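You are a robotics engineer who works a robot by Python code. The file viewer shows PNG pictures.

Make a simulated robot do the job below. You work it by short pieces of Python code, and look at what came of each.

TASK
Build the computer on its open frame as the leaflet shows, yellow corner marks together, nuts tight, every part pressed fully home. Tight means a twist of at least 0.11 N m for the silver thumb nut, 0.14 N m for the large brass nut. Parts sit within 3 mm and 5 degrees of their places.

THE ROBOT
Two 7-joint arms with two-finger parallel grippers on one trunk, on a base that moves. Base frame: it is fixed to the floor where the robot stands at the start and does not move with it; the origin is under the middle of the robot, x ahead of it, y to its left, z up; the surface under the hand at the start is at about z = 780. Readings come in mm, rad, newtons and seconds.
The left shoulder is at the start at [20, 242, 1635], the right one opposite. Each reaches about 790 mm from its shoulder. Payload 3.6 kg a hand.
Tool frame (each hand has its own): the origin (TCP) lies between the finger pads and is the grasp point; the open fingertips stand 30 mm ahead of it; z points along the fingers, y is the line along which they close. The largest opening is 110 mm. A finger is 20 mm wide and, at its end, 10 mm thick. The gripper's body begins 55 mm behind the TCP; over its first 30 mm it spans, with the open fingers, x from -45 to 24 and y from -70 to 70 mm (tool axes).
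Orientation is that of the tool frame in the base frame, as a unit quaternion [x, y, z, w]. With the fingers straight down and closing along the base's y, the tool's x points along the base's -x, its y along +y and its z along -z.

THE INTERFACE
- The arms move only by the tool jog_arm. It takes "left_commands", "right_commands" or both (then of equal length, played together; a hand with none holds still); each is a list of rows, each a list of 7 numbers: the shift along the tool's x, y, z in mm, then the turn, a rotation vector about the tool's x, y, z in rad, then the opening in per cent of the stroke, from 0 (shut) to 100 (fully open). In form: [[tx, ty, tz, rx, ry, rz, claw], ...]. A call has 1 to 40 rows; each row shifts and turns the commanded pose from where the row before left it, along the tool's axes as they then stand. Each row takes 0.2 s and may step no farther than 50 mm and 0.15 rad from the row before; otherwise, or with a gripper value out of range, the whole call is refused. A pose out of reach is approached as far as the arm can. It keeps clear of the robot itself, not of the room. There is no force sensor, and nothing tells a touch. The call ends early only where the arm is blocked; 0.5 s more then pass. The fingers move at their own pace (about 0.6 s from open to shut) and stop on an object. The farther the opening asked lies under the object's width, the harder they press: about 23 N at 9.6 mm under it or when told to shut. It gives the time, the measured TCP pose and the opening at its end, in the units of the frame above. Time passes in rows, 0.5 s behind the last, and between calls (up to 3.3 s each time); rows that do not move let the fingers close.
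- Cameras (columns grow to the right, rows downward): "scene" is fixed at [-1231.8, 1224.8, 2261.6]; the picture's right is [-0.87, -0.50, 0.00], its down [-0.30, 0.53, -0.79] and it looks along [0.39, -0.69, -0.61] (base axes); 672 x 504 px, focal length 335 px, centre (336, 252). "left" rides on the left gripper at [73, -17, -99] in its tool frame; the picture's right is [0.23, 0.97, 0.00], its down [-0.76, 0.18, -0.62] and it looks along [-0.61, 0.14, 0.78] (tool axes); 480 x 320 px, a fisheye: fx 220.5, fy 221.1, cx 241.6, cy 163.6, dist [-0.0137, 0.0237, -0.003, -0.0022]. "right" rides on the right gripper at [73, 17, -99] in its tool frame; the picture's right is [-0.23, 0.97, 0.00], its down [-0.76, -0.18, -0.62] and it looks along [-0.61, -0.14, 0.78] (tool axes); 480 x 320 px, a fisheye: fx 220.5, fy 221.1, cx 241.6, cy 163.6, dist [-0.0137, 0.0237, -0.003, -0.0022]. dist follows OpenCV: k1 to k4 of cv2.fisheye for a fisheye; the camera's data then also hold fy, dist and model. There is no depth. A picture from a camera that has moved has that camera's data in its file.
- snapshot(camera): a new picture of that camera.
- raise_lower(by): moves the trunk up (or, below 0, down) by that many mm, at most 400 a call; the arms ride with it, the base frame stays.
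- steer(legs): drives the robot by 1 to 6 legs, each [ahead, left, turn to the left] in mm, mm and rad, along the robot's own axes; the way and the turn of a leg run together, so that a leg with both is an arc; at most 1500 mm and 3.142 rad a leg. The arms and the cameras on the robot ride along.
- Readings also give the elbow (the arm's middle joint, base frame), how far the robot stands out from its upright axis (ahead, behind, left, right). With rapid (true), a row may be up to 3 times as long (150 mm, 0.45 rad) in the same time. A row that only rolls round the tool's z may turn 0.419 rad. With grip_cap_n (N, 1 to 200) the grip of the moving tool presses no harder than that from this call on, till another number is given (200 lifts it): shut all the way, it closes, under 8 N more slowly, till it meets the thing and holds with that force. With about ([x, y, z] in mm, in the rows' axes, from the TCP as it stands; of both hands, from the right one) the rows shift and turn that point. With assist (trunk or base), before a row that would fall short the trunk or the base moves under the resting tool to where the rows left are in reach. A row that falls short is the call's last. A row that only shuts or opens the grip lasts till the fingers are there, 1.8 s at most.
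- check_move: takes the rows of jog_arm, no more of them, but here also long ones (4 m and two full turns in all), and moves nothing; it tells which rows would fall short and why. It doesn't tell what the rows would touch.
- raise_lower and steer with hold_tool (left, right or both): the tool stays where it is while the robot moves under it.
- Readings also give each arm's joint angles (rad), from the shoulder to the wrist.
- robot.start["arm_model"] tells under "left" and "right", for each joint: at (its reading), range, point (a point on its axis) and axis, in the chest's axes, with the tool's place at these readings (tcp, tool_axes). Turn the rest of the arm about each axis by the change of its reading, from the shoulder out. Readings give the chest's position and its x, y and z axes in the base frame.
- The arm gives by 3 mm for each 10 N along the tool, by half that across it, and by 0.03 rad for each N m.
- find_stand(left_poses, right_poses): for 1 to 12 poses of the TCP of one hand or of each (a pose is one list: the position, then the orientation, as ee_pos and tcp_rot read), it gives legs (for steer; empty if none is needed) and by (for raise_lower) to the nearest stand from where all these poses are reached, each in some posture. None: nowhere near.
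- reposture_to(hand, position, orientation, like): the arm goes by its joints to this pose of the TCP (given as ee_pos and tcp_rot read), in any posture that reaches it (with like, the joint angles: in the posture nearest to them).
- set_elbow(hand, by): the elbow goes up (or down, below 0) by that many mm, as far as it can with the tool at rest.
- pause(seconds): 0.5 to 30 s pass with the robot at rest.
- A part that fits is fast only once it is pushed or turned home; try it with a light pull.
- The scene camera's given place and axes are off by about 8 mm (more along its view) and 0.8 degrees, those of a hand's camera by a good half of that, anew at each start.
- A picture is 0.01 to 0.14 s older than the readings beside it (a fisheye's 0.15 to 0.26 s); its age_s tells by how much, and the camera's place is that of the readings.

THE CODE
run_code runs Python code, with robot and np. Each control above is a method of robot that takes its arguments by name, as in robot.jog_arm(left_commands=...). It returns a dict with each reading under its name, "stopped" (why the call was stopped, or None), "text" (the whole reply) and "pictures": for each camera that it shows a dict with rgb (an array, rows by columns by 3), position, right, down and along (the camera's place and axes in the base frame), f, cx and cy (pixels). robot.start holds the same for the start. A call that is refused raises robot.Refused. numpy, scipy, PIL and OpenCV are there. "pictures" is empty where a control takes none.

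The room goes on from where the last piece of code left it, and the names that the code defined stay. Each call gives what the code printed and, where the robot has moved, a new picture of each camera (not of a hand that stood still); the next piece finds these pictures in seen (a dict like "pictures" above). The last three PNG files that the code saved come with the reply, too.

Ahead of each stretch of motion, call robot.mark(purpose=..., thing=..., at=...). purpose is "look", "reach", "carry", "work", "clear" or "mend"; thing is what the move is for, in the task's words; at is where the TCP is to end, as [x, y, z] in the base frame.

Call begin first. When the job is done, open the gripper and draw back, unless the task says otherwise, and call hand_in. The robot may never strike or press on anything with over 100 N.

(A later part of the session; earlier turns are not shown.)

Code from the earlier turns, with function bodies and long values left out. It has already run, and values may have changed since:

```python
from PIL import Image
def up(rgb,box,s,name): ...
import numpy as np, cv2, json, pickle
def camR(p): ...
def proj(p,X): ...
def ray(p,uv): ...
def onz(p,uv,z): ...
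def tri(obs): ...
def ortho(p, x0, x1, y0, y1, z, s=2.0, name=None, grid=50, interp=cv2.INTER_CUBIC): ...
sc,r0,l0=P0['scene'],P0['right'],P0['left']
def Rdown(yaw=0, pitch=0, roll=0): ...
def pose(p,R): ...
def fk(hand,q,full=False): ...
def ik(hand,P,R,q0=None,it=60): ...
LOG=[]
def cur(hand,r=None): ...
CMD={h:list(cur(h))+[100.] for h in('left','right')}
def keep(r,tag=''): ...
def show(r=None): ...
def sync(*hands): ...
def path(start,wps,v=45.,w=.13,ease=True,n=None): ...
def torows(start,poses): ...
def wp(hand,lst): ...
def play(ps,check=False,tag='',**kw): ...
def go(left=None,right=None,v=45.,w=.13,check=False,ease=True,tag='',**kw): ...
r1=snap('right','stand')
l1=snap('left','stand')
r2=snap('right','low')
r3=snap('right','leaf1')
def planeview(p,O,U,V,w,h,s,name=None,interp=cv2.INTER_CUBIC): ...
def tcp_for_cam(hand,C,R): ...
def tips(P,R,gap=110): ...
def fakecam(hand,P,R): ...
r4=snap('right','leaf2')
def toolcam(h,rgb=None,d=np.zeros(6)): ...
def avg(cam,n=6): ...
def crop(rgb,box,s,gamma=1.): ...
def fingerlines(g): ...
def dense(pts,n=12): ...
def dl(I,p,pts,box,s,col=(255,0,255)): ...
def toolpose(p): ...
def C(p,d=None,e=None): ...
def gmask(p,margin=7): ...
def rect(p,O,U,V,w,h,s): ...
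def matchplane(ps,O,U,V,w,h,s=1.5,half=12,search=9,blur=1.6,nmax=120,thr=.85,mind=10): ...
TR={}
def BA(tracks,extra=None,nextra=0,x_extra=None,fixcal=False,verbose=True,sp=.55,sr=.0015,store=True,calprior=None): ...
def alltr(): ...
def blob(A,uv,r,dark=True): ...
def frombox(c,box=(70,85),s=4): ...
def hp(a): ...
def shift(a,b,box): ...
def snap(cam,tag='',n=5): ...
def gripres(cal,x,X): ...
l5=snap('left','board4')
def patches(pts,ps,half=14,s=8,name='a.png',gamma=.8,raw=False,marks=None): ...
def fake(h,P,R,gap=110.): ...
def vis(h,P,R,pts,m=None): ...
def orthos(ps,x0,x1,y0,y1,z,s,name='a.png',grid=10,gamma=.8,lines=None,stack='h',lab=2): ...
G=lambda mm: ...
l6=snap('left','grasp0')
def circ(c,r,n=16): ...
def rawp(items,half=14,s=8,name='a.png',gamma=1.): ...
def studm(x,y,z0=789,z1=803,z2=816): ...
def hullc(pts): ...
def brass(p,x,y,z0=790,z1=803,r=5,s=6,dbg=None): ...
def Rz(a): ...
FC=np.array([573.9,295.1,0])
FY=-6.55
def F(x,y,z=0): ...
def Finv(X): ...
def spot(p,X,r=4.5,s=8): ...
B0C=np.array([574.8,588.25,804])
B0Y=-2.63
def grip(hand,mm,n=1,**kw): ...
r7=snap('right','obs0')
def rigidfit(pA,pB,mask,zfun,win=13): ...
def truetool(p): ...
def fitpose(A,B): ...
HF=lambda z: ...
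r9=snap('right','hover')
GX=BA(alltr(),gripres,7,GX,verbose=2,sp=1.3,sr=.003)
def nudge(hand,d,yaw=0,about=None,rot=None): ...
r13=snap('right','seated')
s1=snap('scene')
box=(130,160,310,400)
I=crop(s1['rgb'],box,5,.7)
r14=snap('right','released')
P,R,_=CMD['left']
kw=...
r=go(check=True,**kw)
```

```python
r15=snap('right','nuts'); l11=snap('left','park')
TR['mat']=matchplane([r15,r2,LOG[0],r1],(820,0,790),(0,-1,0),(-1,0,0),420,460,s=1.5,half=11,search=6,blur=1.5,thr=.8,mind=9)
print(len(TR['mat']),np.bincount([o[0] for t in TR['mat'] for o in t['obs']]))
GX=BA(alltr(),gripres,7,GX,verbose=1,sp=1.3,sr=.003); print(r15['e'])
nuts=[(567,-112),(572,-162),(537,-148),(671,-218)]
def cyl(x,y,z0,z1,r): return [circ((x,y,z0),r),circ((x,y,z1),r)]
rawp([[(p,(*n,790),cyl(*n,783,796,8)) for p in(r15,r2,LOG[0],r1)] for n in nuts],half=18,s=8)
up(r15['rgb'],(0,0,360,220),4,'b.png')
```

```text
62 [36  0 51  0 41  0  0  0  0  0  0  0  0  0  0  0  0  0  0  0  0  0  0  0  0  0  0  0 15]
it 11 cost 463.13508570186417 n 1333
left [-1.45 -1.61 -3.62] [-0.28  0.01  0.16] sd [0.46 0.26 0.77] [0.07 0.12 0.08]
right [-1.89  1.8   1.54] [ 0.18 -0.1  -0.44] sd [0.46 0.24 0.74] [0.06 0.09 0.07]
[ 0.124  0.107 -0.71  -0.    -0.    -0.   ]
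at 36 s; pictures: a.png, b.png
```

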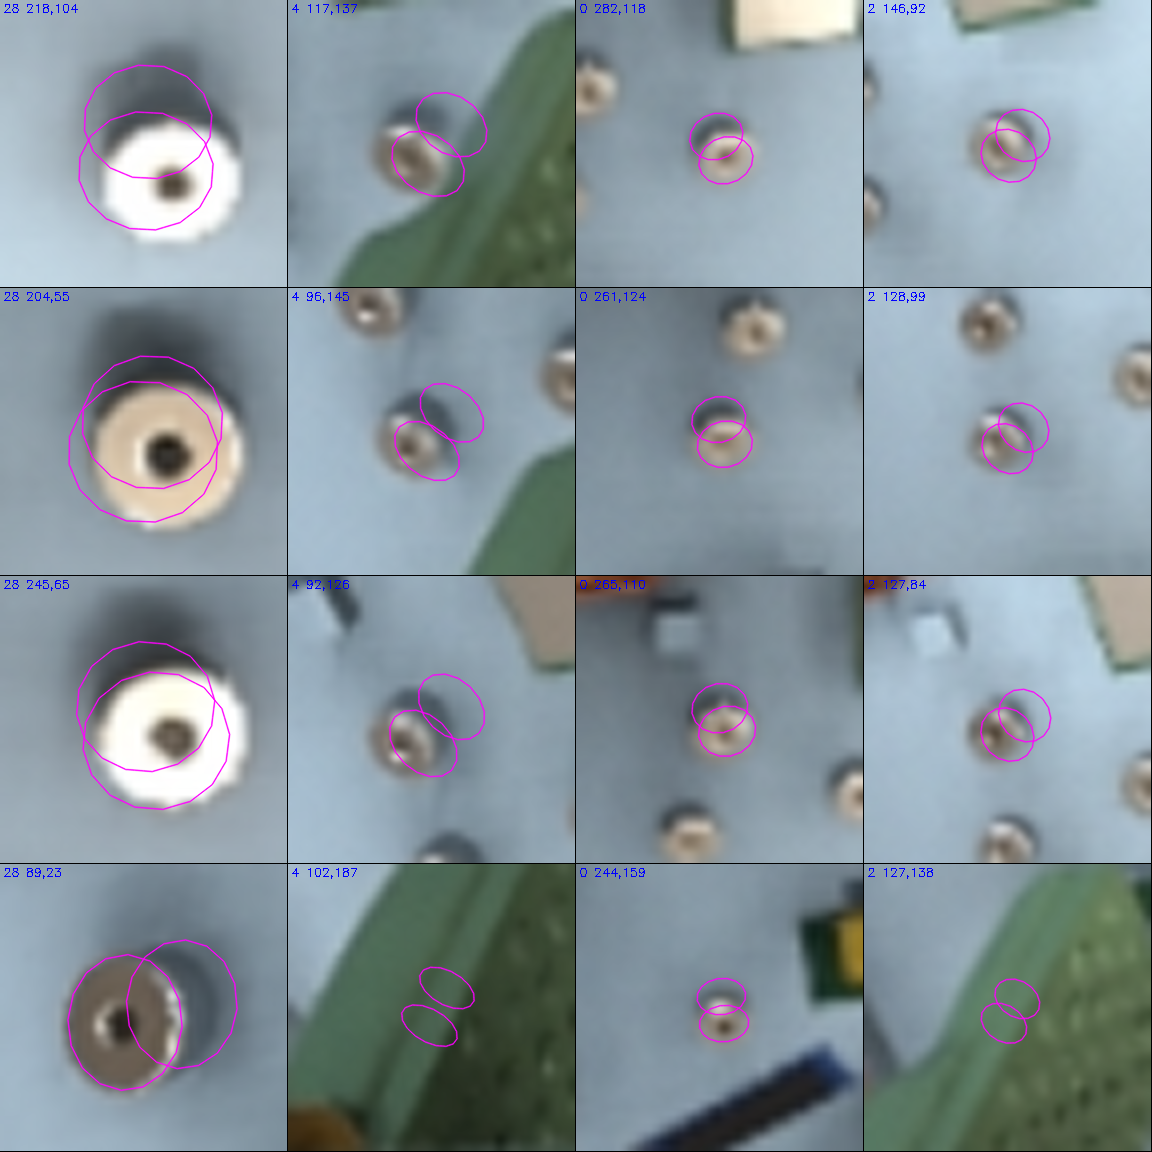

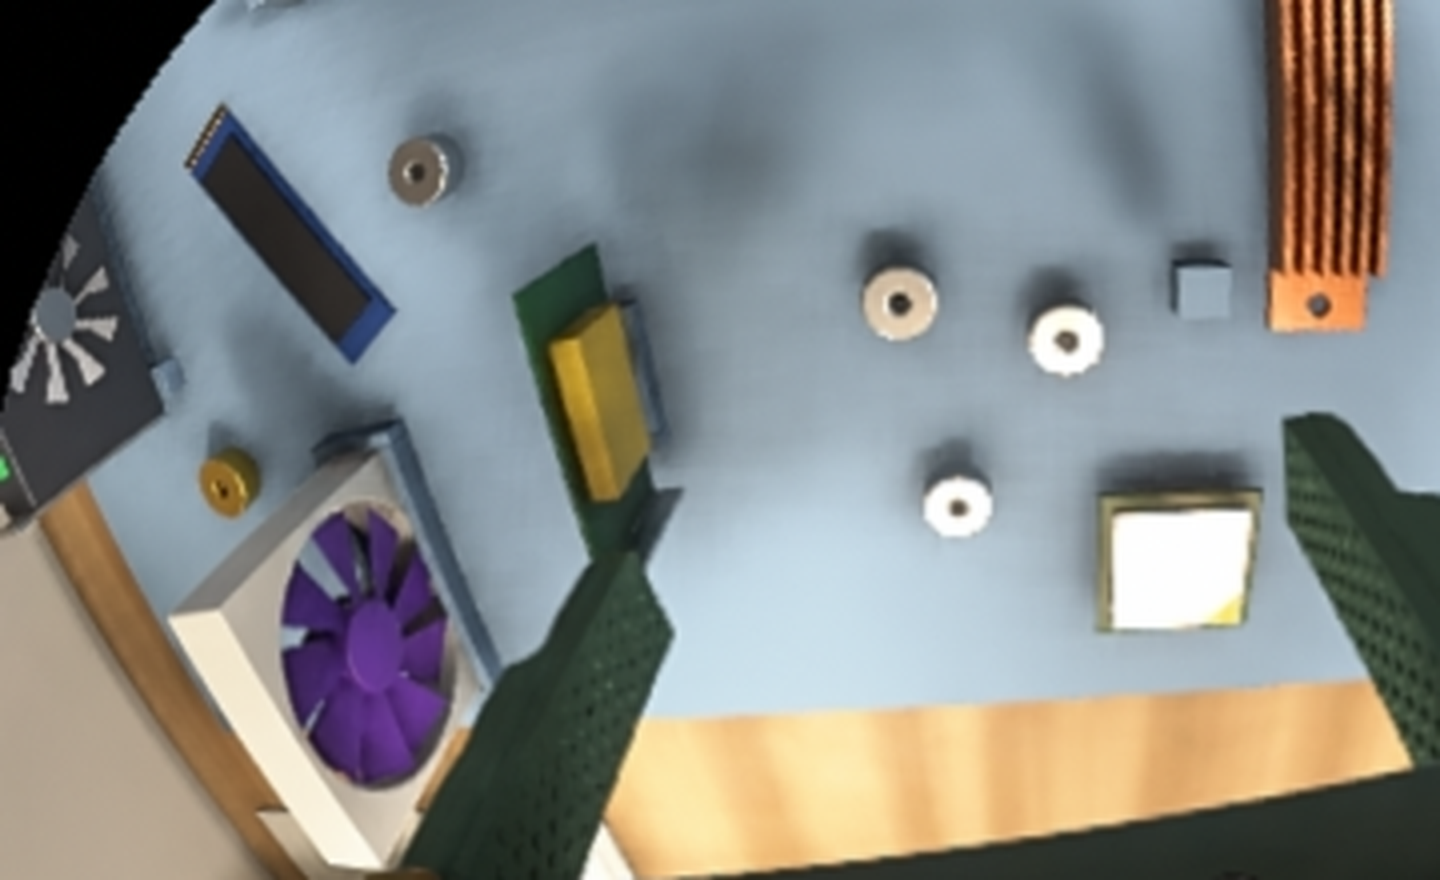

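```python
r0c=LOG[0]
NO=[[(r15,(239.0,126.8)),(r2,(131.8,156.6)),(r0c,(300.4,137.2)),(r1,(162.3,110.3))],
    [(r15,(224.6,75.4)),(r2,(110.6,164.4)),(r0c,(278.7,143.1)),(r1,(144.1,117.6))],
    [(r15,(266.1,84.7)),(r2,(105.8,146.7)),(r0c,(283.1,129.2)),(r1,(142.8,103.4))],
    [(r15,(103.8,42.7)),(r0c,(262.1,178.9))]]
TR['nuts']=[]
for o in NO:
    X,res=tri([(C(p),uv) for p,uv in o]); TR['nuts'].append(dict(obs=[(p['id'],np.array(uv)) for p,uv in o],X=X,sig=.4))
GX=BA(alltr(),gripres,7,GX,verbose=0,sp=1.3,sr=.003); print(r15['e'][:3],np.degrees(r15['e'][3:]))
NUT=[t['X'].copy() for t in TR['nuts']]; print(np.array(NUT))
zt=np.mean([n[2] for n in NUT])
rawp([[(p,(*n[:2],790),cyl(*n[:2],zt-12,zt,8)) for p in(r15,r2,LOG[0])] for n in NUT],half=16,s=10)
# mat edge heights
for z in(782,786):
    pass
a=orthos([r15,r2,r0c],400,600,-70,-10,784,4,'b.png',grid=10,lab=2)
def checkrows(hand,wps):
    rows=torows(CMD[hand],[(np.array(p,float),R,50) for p,R in wps]); r=robot.check_move(**{hand+'_commands':rows}); return r['text']
for i,h in enumerate(HF(845)):
    print(i,checkrows('right',[((560,-135,930),Rdown(170)),(h+[0,0,90],Rdown(230)),(h,Rdown(230)),(h,Rdown(140)),(h,Rdown(50)),(h,Rdown(-20))]))
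```

```text
[-0.418 -0.089 -0.515] [-0.003 -0.012 -0.015]
[[ 563.307 -112.019  800.055]
 [ 568.368 -162.363  799.394]
 [ 534.892 -149.55   799.625]
 [ 667.069 -217.702  801.738]]
0 every row is in reach
1 every row is in reach
2 every row is in reach
3 right hand would fall short: row 2, 3, 4, 5, 6 (row 2: joint 2 at its end (1 is at the shoulder); short by 33.0 mm and 0.07 rad; the last pose is in reach with the trunk moved by -200.0 mm; with assist the robot looks for a place from which the rows are in reach)
at 36 s; pictures: scene, a.png, b.png
```

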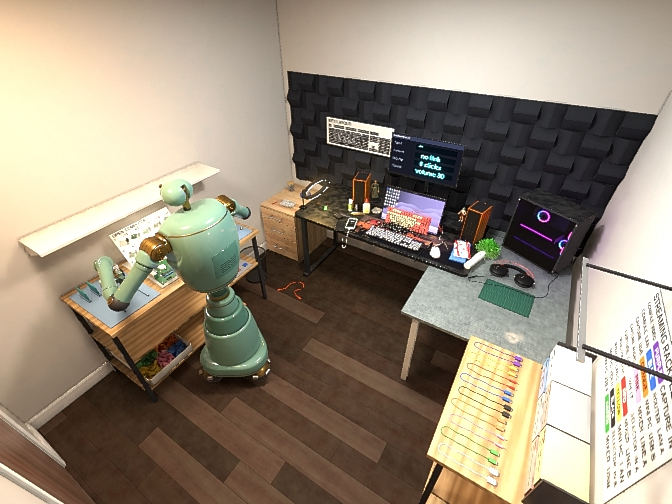

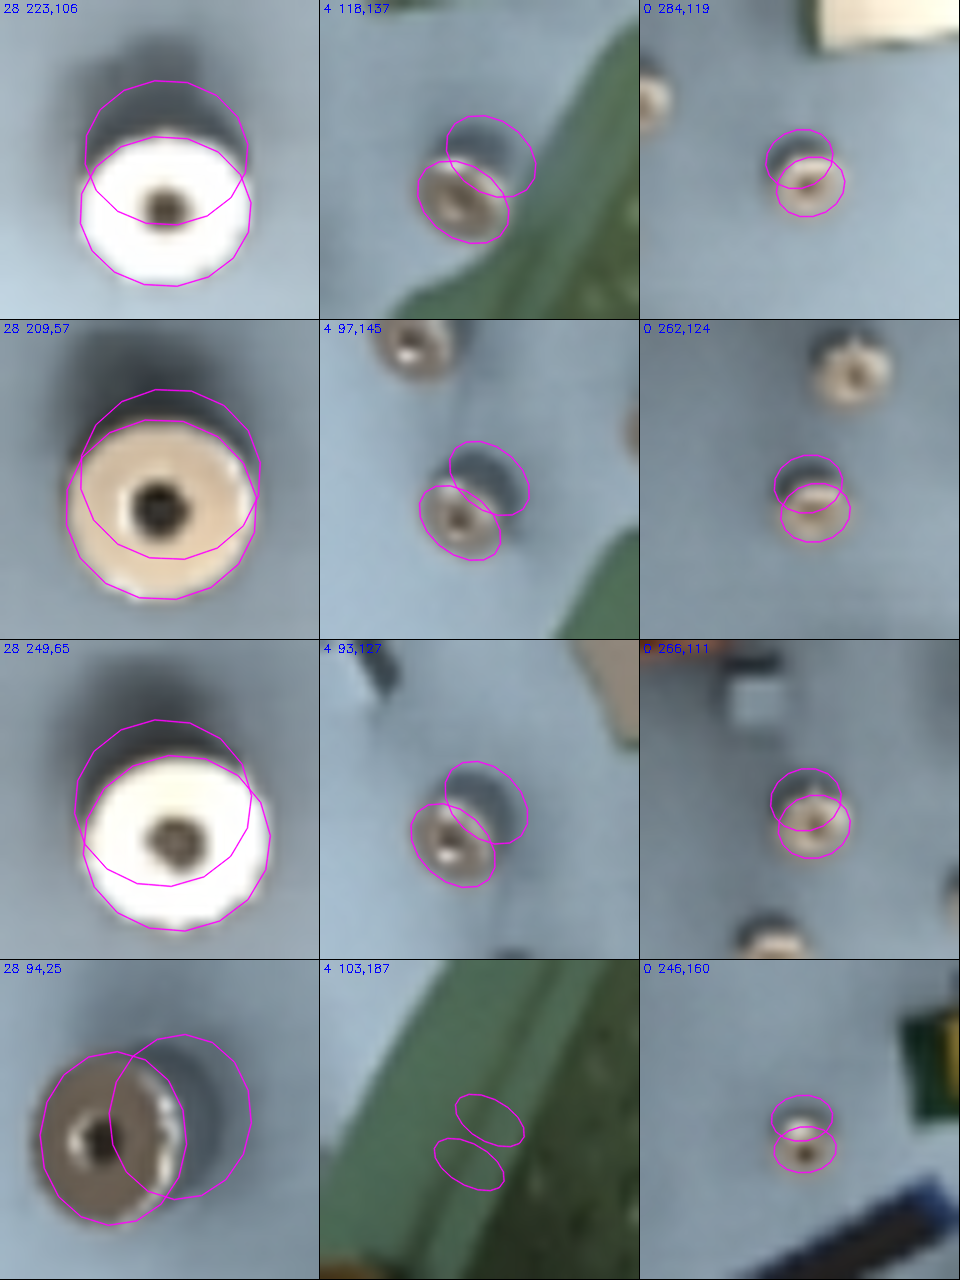

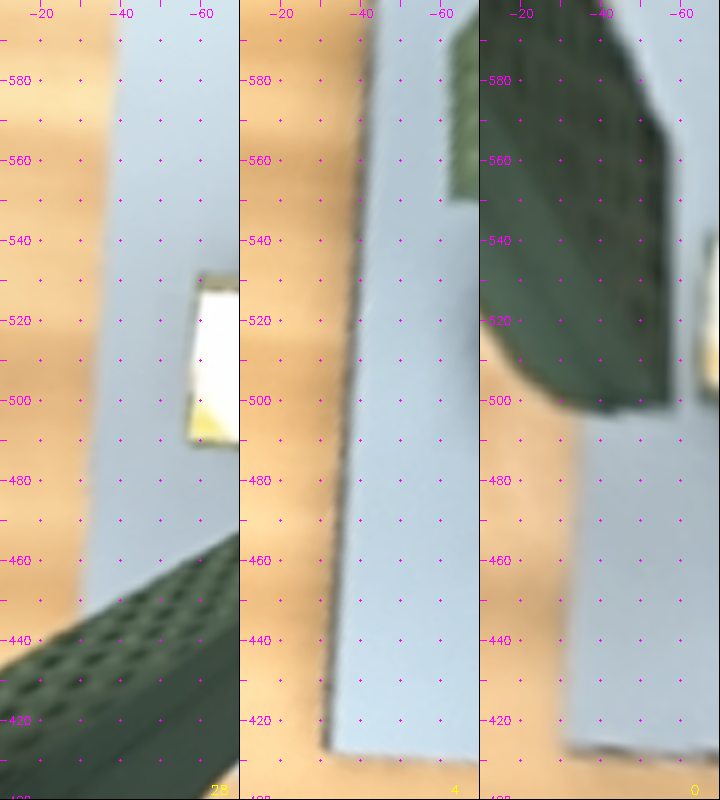

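```python
def T(hand):  # best estimate of the true tool pose from readings
    return cur(hand)
def tpose(p):
    if 'tp' not in p: p['tp']=toolpose(p)
    return truetool(p)
def aim(hand,P,R,p=None):
    """command that should put the true tool at P,R, given the present discrepancy"""
    Pt,Rt=tpose(p) if p is not None else cur(hand)
    return np.array(P,float)+(CMD[hand][0]-Pt), R@Rt.T@CMD[hand][1] if False else (CMD[hand][1]@Rt.T)@R
def circfit(p,X,radii,r_search=3.,s=8,wts=None,arc=None):
    """edge-based circle search in the plane z=X[2]"""
    c=C(p); X=np.array(X,float); H=max(radii)+r_search+2
    I=ortho(c,X[0]-H,X[0]+H,X[1]-H,X[1]+H,X[2],s,None,0).astype(np.float32); I=np.sqrt(I+5)
    gx=cv2.Sobel(I,cv2.CV_32F,1,0,ksize=5); gy=cv2.Sobel(I,cv2.CV_32F,0,1,ksize=5)
    a=np.linspace(0,2*np.pi,48,endpoint=False); d=np.arange(-r_search,r_search+.01,.1); DX,DY=np.meshgrid(d,d,indexing='ij'); sc_=0
    for k,r in enumerate(radii):
        for t in a:
            rr=((H-DX-r*np.cos(t))*s-.5).astype(np.float32); cc=((H-DY-r*np.sin(t))*s-.5).astype(np.float32)
            g=cv2.remap(gy,cc,rr,cv2.INTER_LINEAR)*np.cos(t)+cv2.remap(gx,cc,rr,cv2.INTER_LINEAR)*np.sin(t)
            sc_=sc_+(wts[k] if wts else 1)*np.sqrt(np.linalg.norm(g,axis=2))
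    i,j=np.unravel_index(np.argmax(sc_),sc_.shape); return X+[d[i],d[j],0]
for n in NUT: print(circfit(r15,(*n[:2],799.7),[8,2.5]))
NUT=[circfit(r15,(*n[:2],799.7),[8,2.5]) for n in NUT]
robot.mark(purpose='reach',thing='silver thumb nut',at=[*NUT[0][:2],821.5])
a=aim('right',(*NUT[0][:2],836),Rdown(175),r15)
go(right=[(a[0]+[0,0,12],a[1],G(28)),(a[0],)],w=.14); show()
def nutlook(tag,X,hand='right',rad=8,h=12,hole=2.5,rs=3.):
    p=snap(hand,tag); Y=circfit(p,X,[rad,hole],rs); P,R=tpose(p); print('nut',Y,'tool',(Y-P)@R,'P',P)
    rawp([[(p,Y-[0,0,4],cyl(*Y[:2],Y[2]-h,Y[2],rad)+[circ(Y,hole)]),(p,Y-[0,0,4],[])]],half=36,s=8); return p,Y
p,Y=nutlook('n0 hover',NUT[0])
```

```text
[ 563.207 -112.019  799.7  ]
[ 568.468 -162.263  799.7  ]
[ 534.792 -149.55   799.7  ]
[ 668.269 -217.802  799.7  ]
left [518.7 637.6 928.8] cmd-meas [1.3 2.4 1.2] [-0.23 -0.   -0.  ] gap 57.7 q [0.288, 0.834, -0.264, 1.957, 1.74, -2.313, 1.321] elb [253.5, 747.5, 1063.7]
right [ 564.4 -111.7  836. ] cmd-meas [-1.217  1.011 -2.71 ] [ 0.46 -0.37 -0.36] gap 28.2 q [0.394, 0.745, -0.412, 1.518, 1.403, -1.894, -2.19] elb [282.7, -165.8, 1049.2]
base [136.6, 279.3, -0.001] chest [164.7, 279.4, 1270.4] [0.9965, -0.0015, -0.0836] stopped None t 39.0
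nut [ 566.207 -113.619  799.7  ] tool [ 3.07   1.577 36.604] P [ 563.363 -111.757  836.308]
at 39 s; pictures: scene, right, a.png
```

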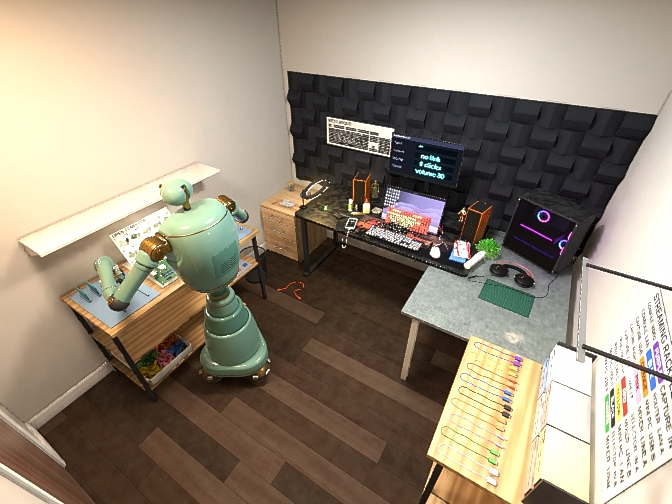

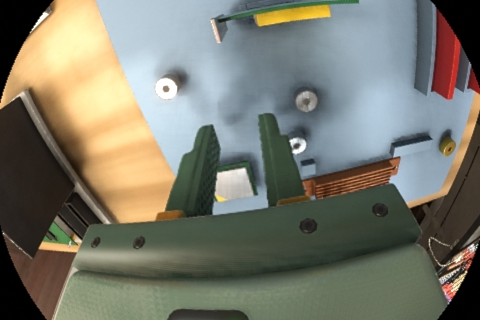

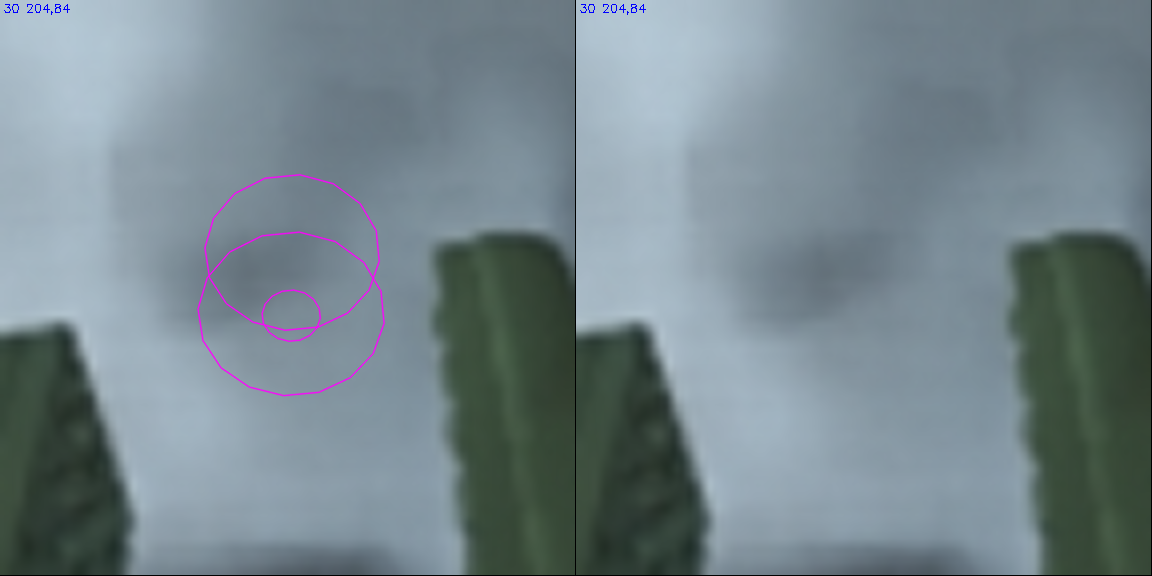

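```python
r16=p
X=onz(C(r16),(166.5,89),799.7); print(X, circfit(r16,X,[8,2.5]))
for n in NUT[1:3]: print(n, circfit(r16,n,[8,2.5]))
orthos([r16,r15],470,680,-240,-30,799.7,3.3,'a.png',grid=10,lab=4)
up(r16['rgb'],(80,0,480,220),3.5,'b.png')
```

```text
[606.048 -75.946 799.7  ] [606.548 -75.446 799.7  ]
[ 568.468 -162.263  799.7  ] [ 569.768 -160.963  799.7  ]
[ 534.792 -149.55   799.7  ] [ 536.292 -147.85   799.7  ]
at 39 s; pictures: a.png, b.png
```

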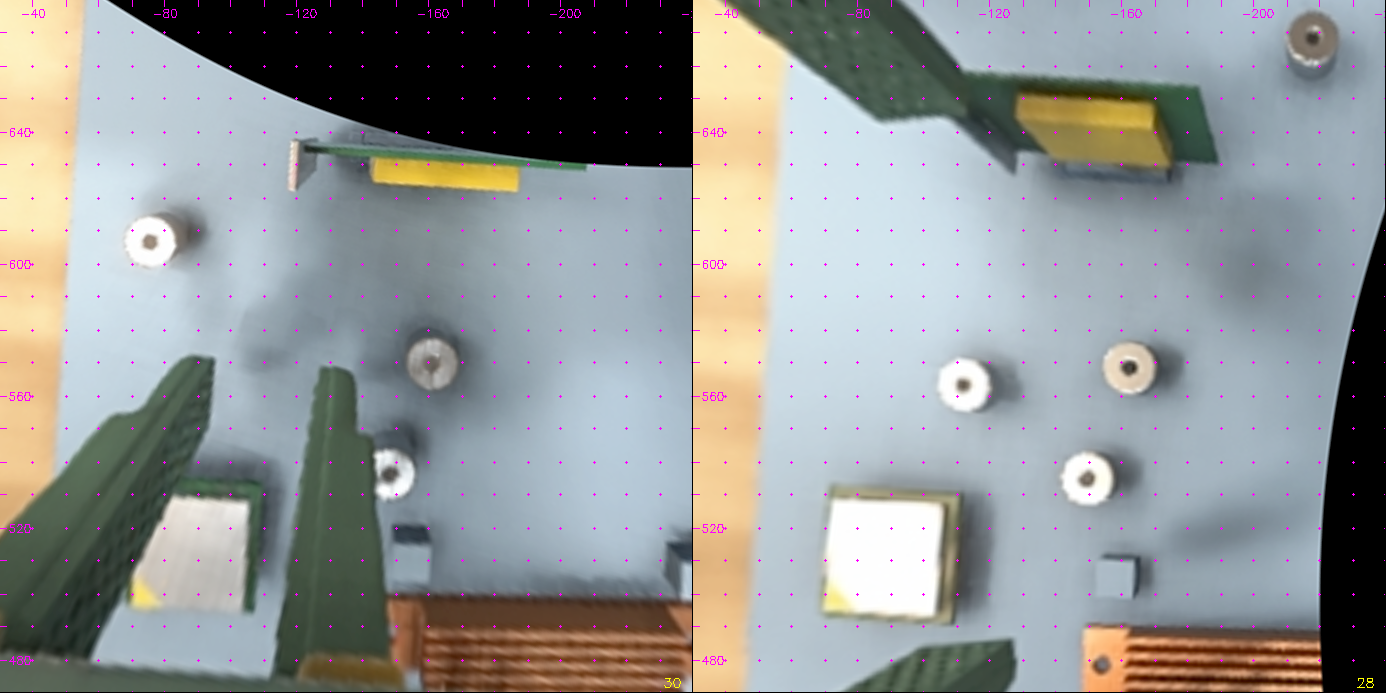

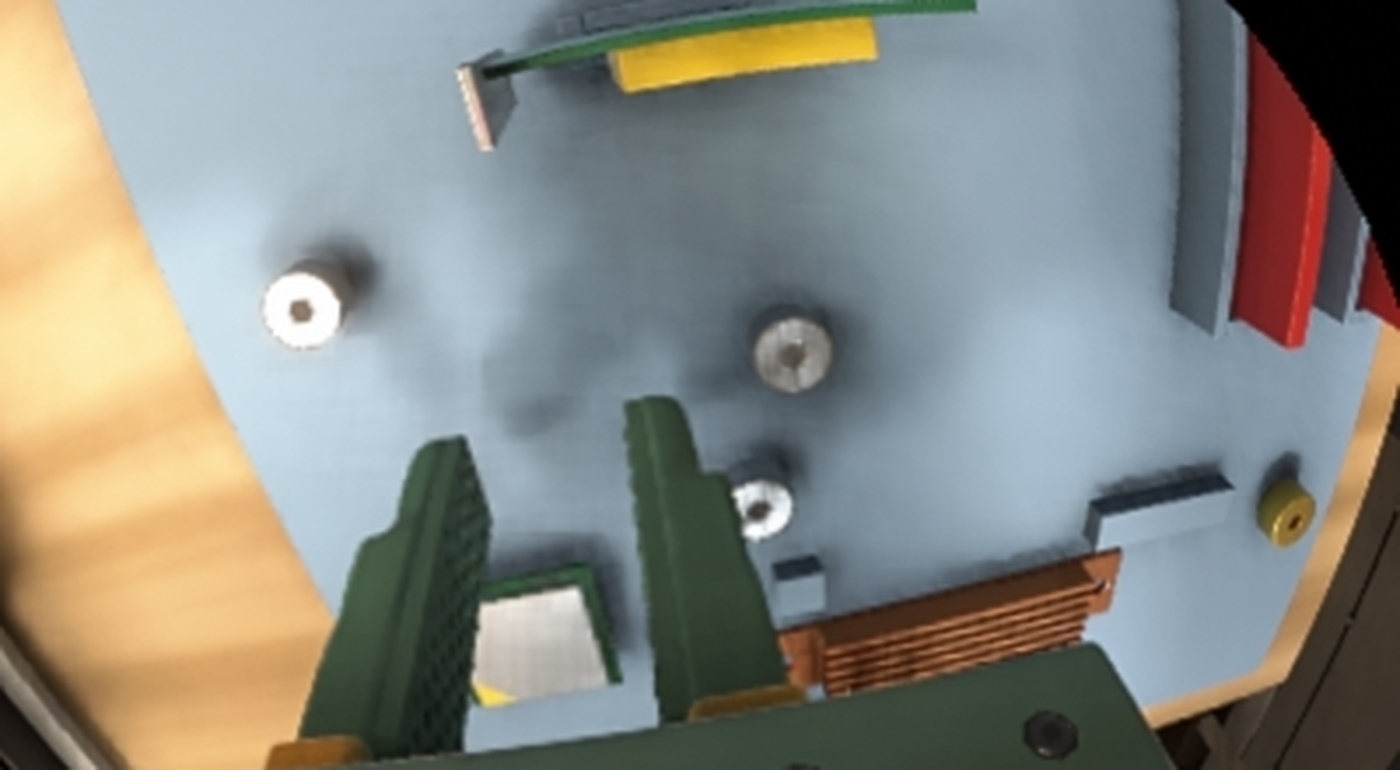

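```python
N=circfit(r16,(606.5,-75.4,799.7),[8,2.5])
robot.mark(purpose='reach',thing='silver thumb nut',at=[*N[:2],821.5])
a=aim('right',(*N[:2],836),Rdown(175),r16)
go(right=[(a[0],a[1])],v=25); show()
p,Y=nutlook('n0 hover2',N)
```

```text
left [518.6 637.6 928.9] cmd-meas [1.4 2.4 1.1] [-0.23  0.11  0.  ] gap 57.7 q [0.29, 0.834, -0.264, 1.957, 1.74, -2.314, 1.321] elb [253.5, 747.5, 1063.7]
right [606.9 -74.5 835.5] cmd-meas [-0.58   0.169 -2.518] [ 0.19 -0.14 -0.38] gap 28.2 q [0.543, 0.616, -0.483, 1.379, 1.347, -1.915, -2.175] elb [323.7, -132.0, 1047.0]
base [136.6, 279.3, -0.001] chest [164.5, 279.4, 1270.4] [0.9965, -0.0016, -0.0834] stopped None t 40.5
nut [605.9 -75.2 799.7] tool [-0.627  0.314 36.524] P [606.345 -75.091 836.228]
at 40 s; pictures: scene, right, a.png
```

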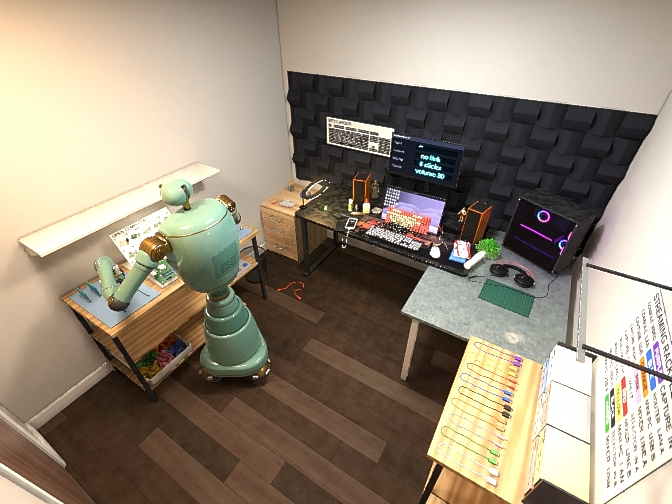

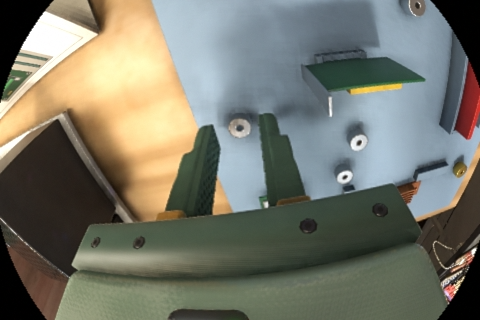

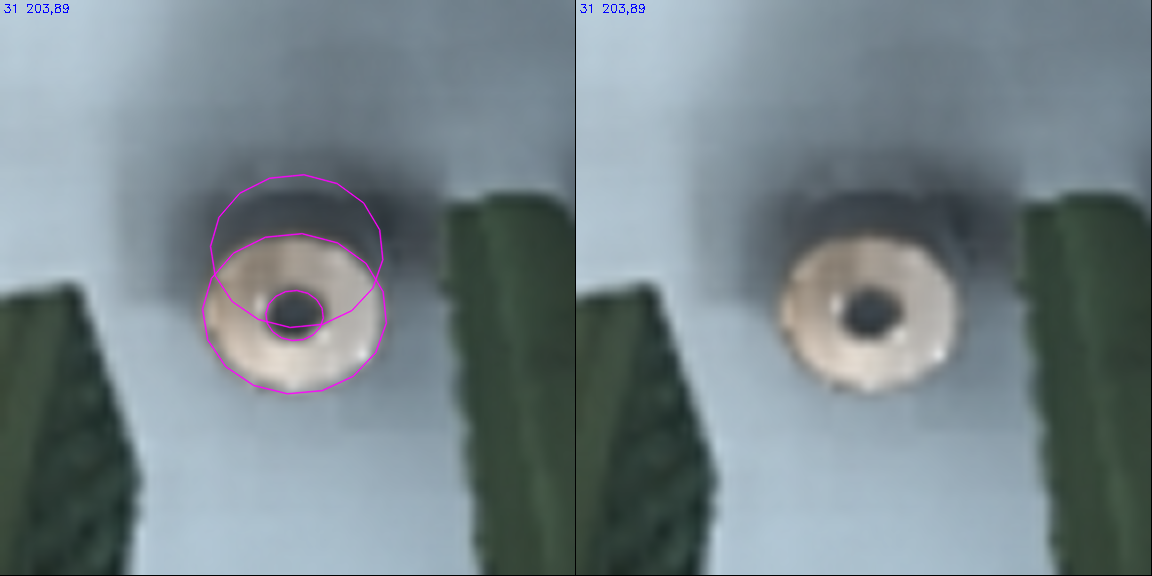

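```python
a=aim('right',(*Y[:2],821.5),Rdown(175),p)
go(right=[a],v=10); 
grip('right',0); show()
pg,Yg=nutlook('n0 grip',Y)
```

```text
left [518.6 637.6 928.8] cmd-meas [1.4 2.4 1.2] [-0.23  0.11  0.  ] gap 57.7 q [0.29, 0.834, -0.264, 1.957, 1.74, -2.313, 1.321] elb [253.5, 747.5, 1063.7]
right [605.  -76.8 821.6] cmd-meas [ 0.875  2.359 -3.347] [ 0.17 -0.28 -0.11] gap 14.0 q [0.539, 0.602, -0.492, 1.333, 1.314, -1.873, -2.206] elb [323.2, -129.4, 1042.2]
base [136.6, 279.3, -0.001] chest [164.6, 279.4, 1270.4] [0.9965, -0.0015, -0.0835] stopped None t 42.2
nut [605.  -76.8 799.7] tool [ 0.265 -0.144 21.836] P [604.769 -76.963 821.536]
at 42 s; pictures: scene, right, a.png
```

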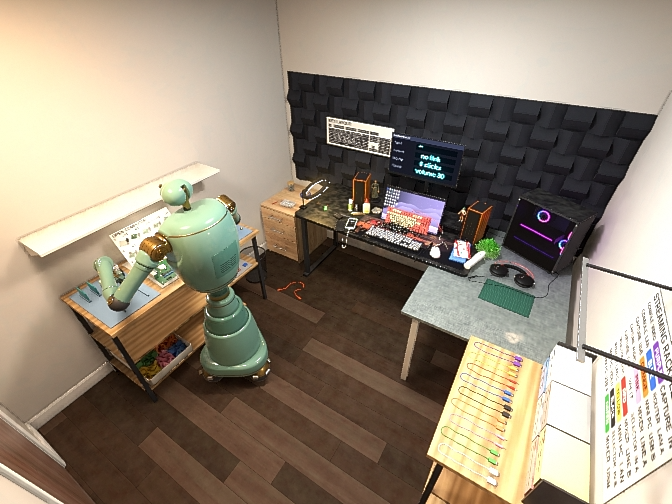

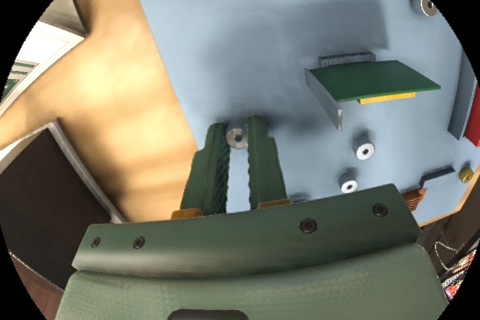

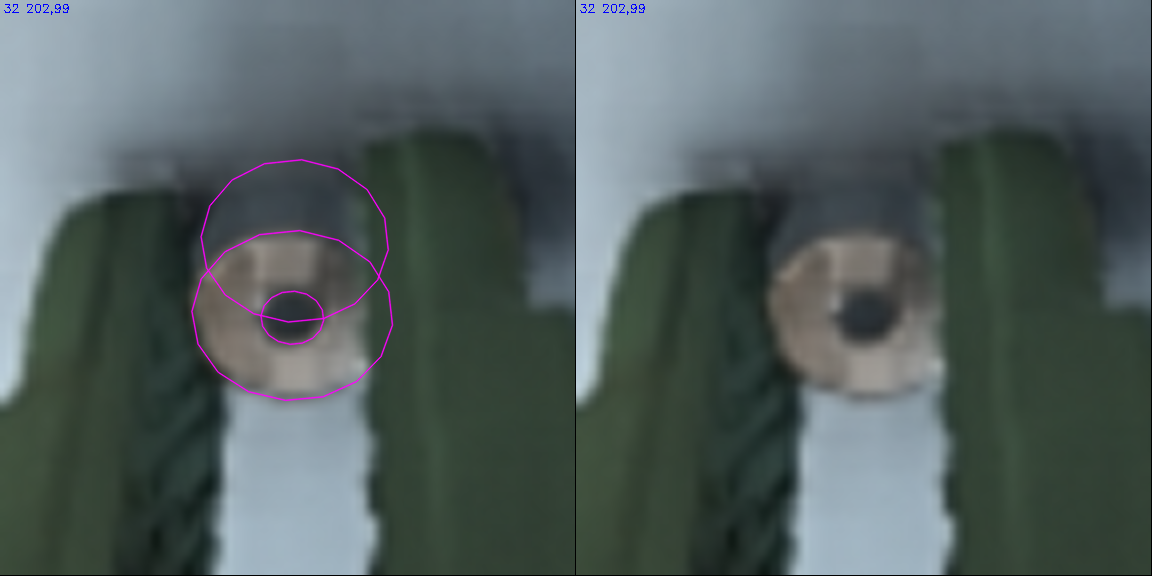

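```python
NT=(Yg-tpose(pg)[0])@tpose(pg)[1]
h0=HF(0)[0]
robot.mark(purpose='carry',thing='silver thumb nut',at=[h0[0],h0[1],845])
P,R,_=CMD['right']
kw=dict(right=[(P+[0,0,25],),((585,-50,872),Rdown(183)),((505,50,880),Rdown(205)),((h0[0],h0[1]-10,878),Rdown(228)),((h0[0],h0[1],866),Rdown(230))],v=42)
r=go(check=True,**kw)
if 'every row' in r['text']: go(**kw); show()
p=snap('right','n0 over')
rawp([[(p,(*h0[:2],818),[circ((*h0[:2],805.5),3.2),[(*h0[:2],805.5),(*h0[:2],816.5)]]),(p,(*h0[:2],818),[])]],half=36,s=8)
```

```text
every row is in reach
left [519.  638.  927.8] cmd-meas [1.  2.  2.2] [-0.23  0.11  0.  ] gap 57.7 q [0.284, 0.836, -0.26, 1.958, 1.738, -2.311, 1.319] elb [255.1, 747.9, 1063.3]
right [464.6 205.4 869.9] cmd-meas [-1.454  1.76  -3.9  ] [-0.11 -0.3  -0.31] gap 14.0 q [0.504, 0.323, -0.983, 1.939, 1.459, -2.389, -2.018] elb [322.9, -37.3, 998.3]
base [136.6, 279.3, -0.001] chest [164.6, 279.4, 1270.4] [0.9965, -0.0016, -0.0835] stopped None t 45.1
at 45 s; pictures: scene, right, a.png
```

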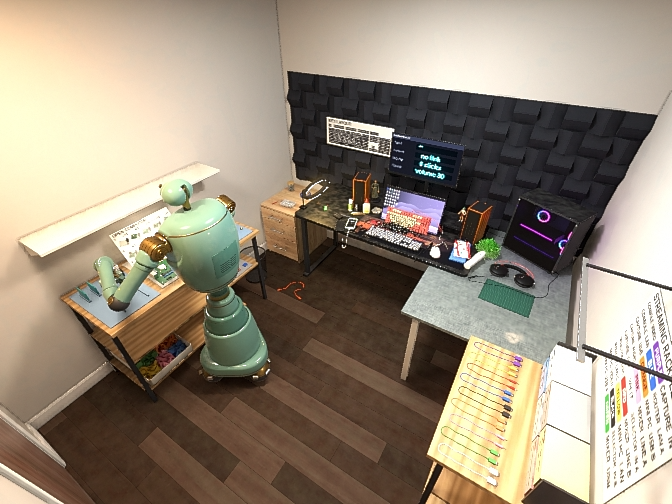

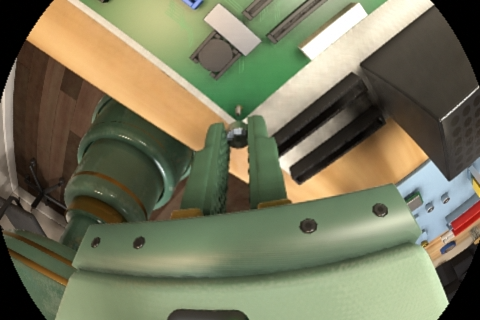

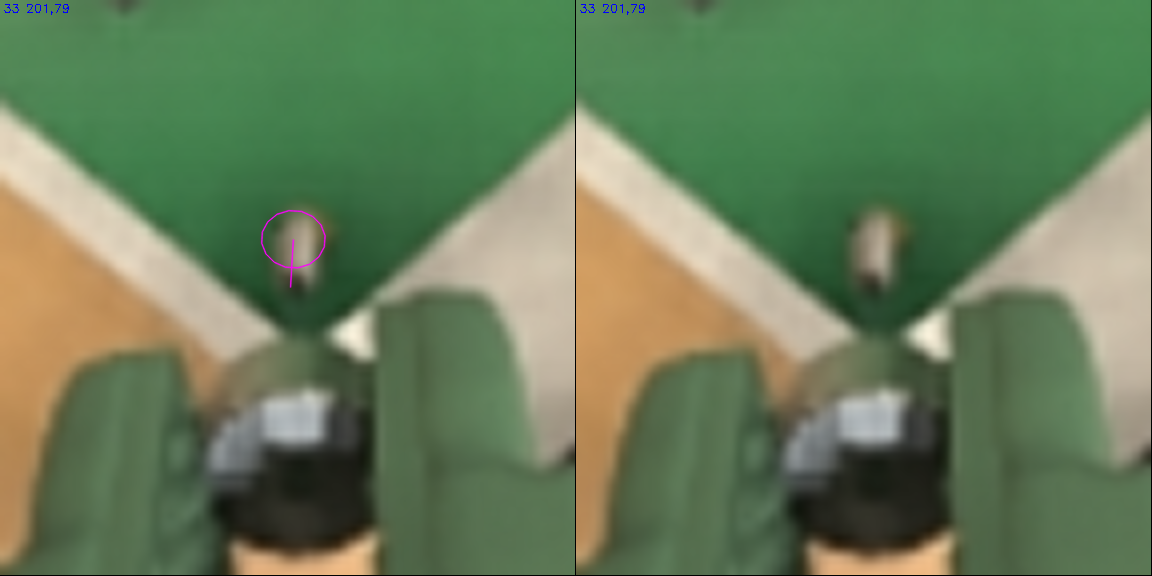

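```python
pn0=p
def inframe(c,O,yaw):
    R=Rz(yaw); q=dict(c); q['position']=(c['position']-O)@R
    for k in('right','down','along'): q[k]=c[k]@R
    return q
def CF(p,e=None):
    c=C(p,None,e)
    q=inframe(c,B0C-[0,0,805.5],B0Y) if p['id']<=15 and p['cam']=='left' and p['id'] in(5,13,15,3) else inframe(c,FC,FY)
    q['id']=p['id']; return q
r14['e']=r9['e'].copy()
orthos([CF(r14)],-118,118,-118,118,811,5.5,'a.png',grid=10)
orthos([CF(l5)],-118,118,-118,118,811,5.5,'b.png',grid=10)
orthos([CF(l6)],-70,118,-100,118,811,6,'c.png',grid=10)
```

```text
at 45 s; pictures: a.png, b.png, c.png
```

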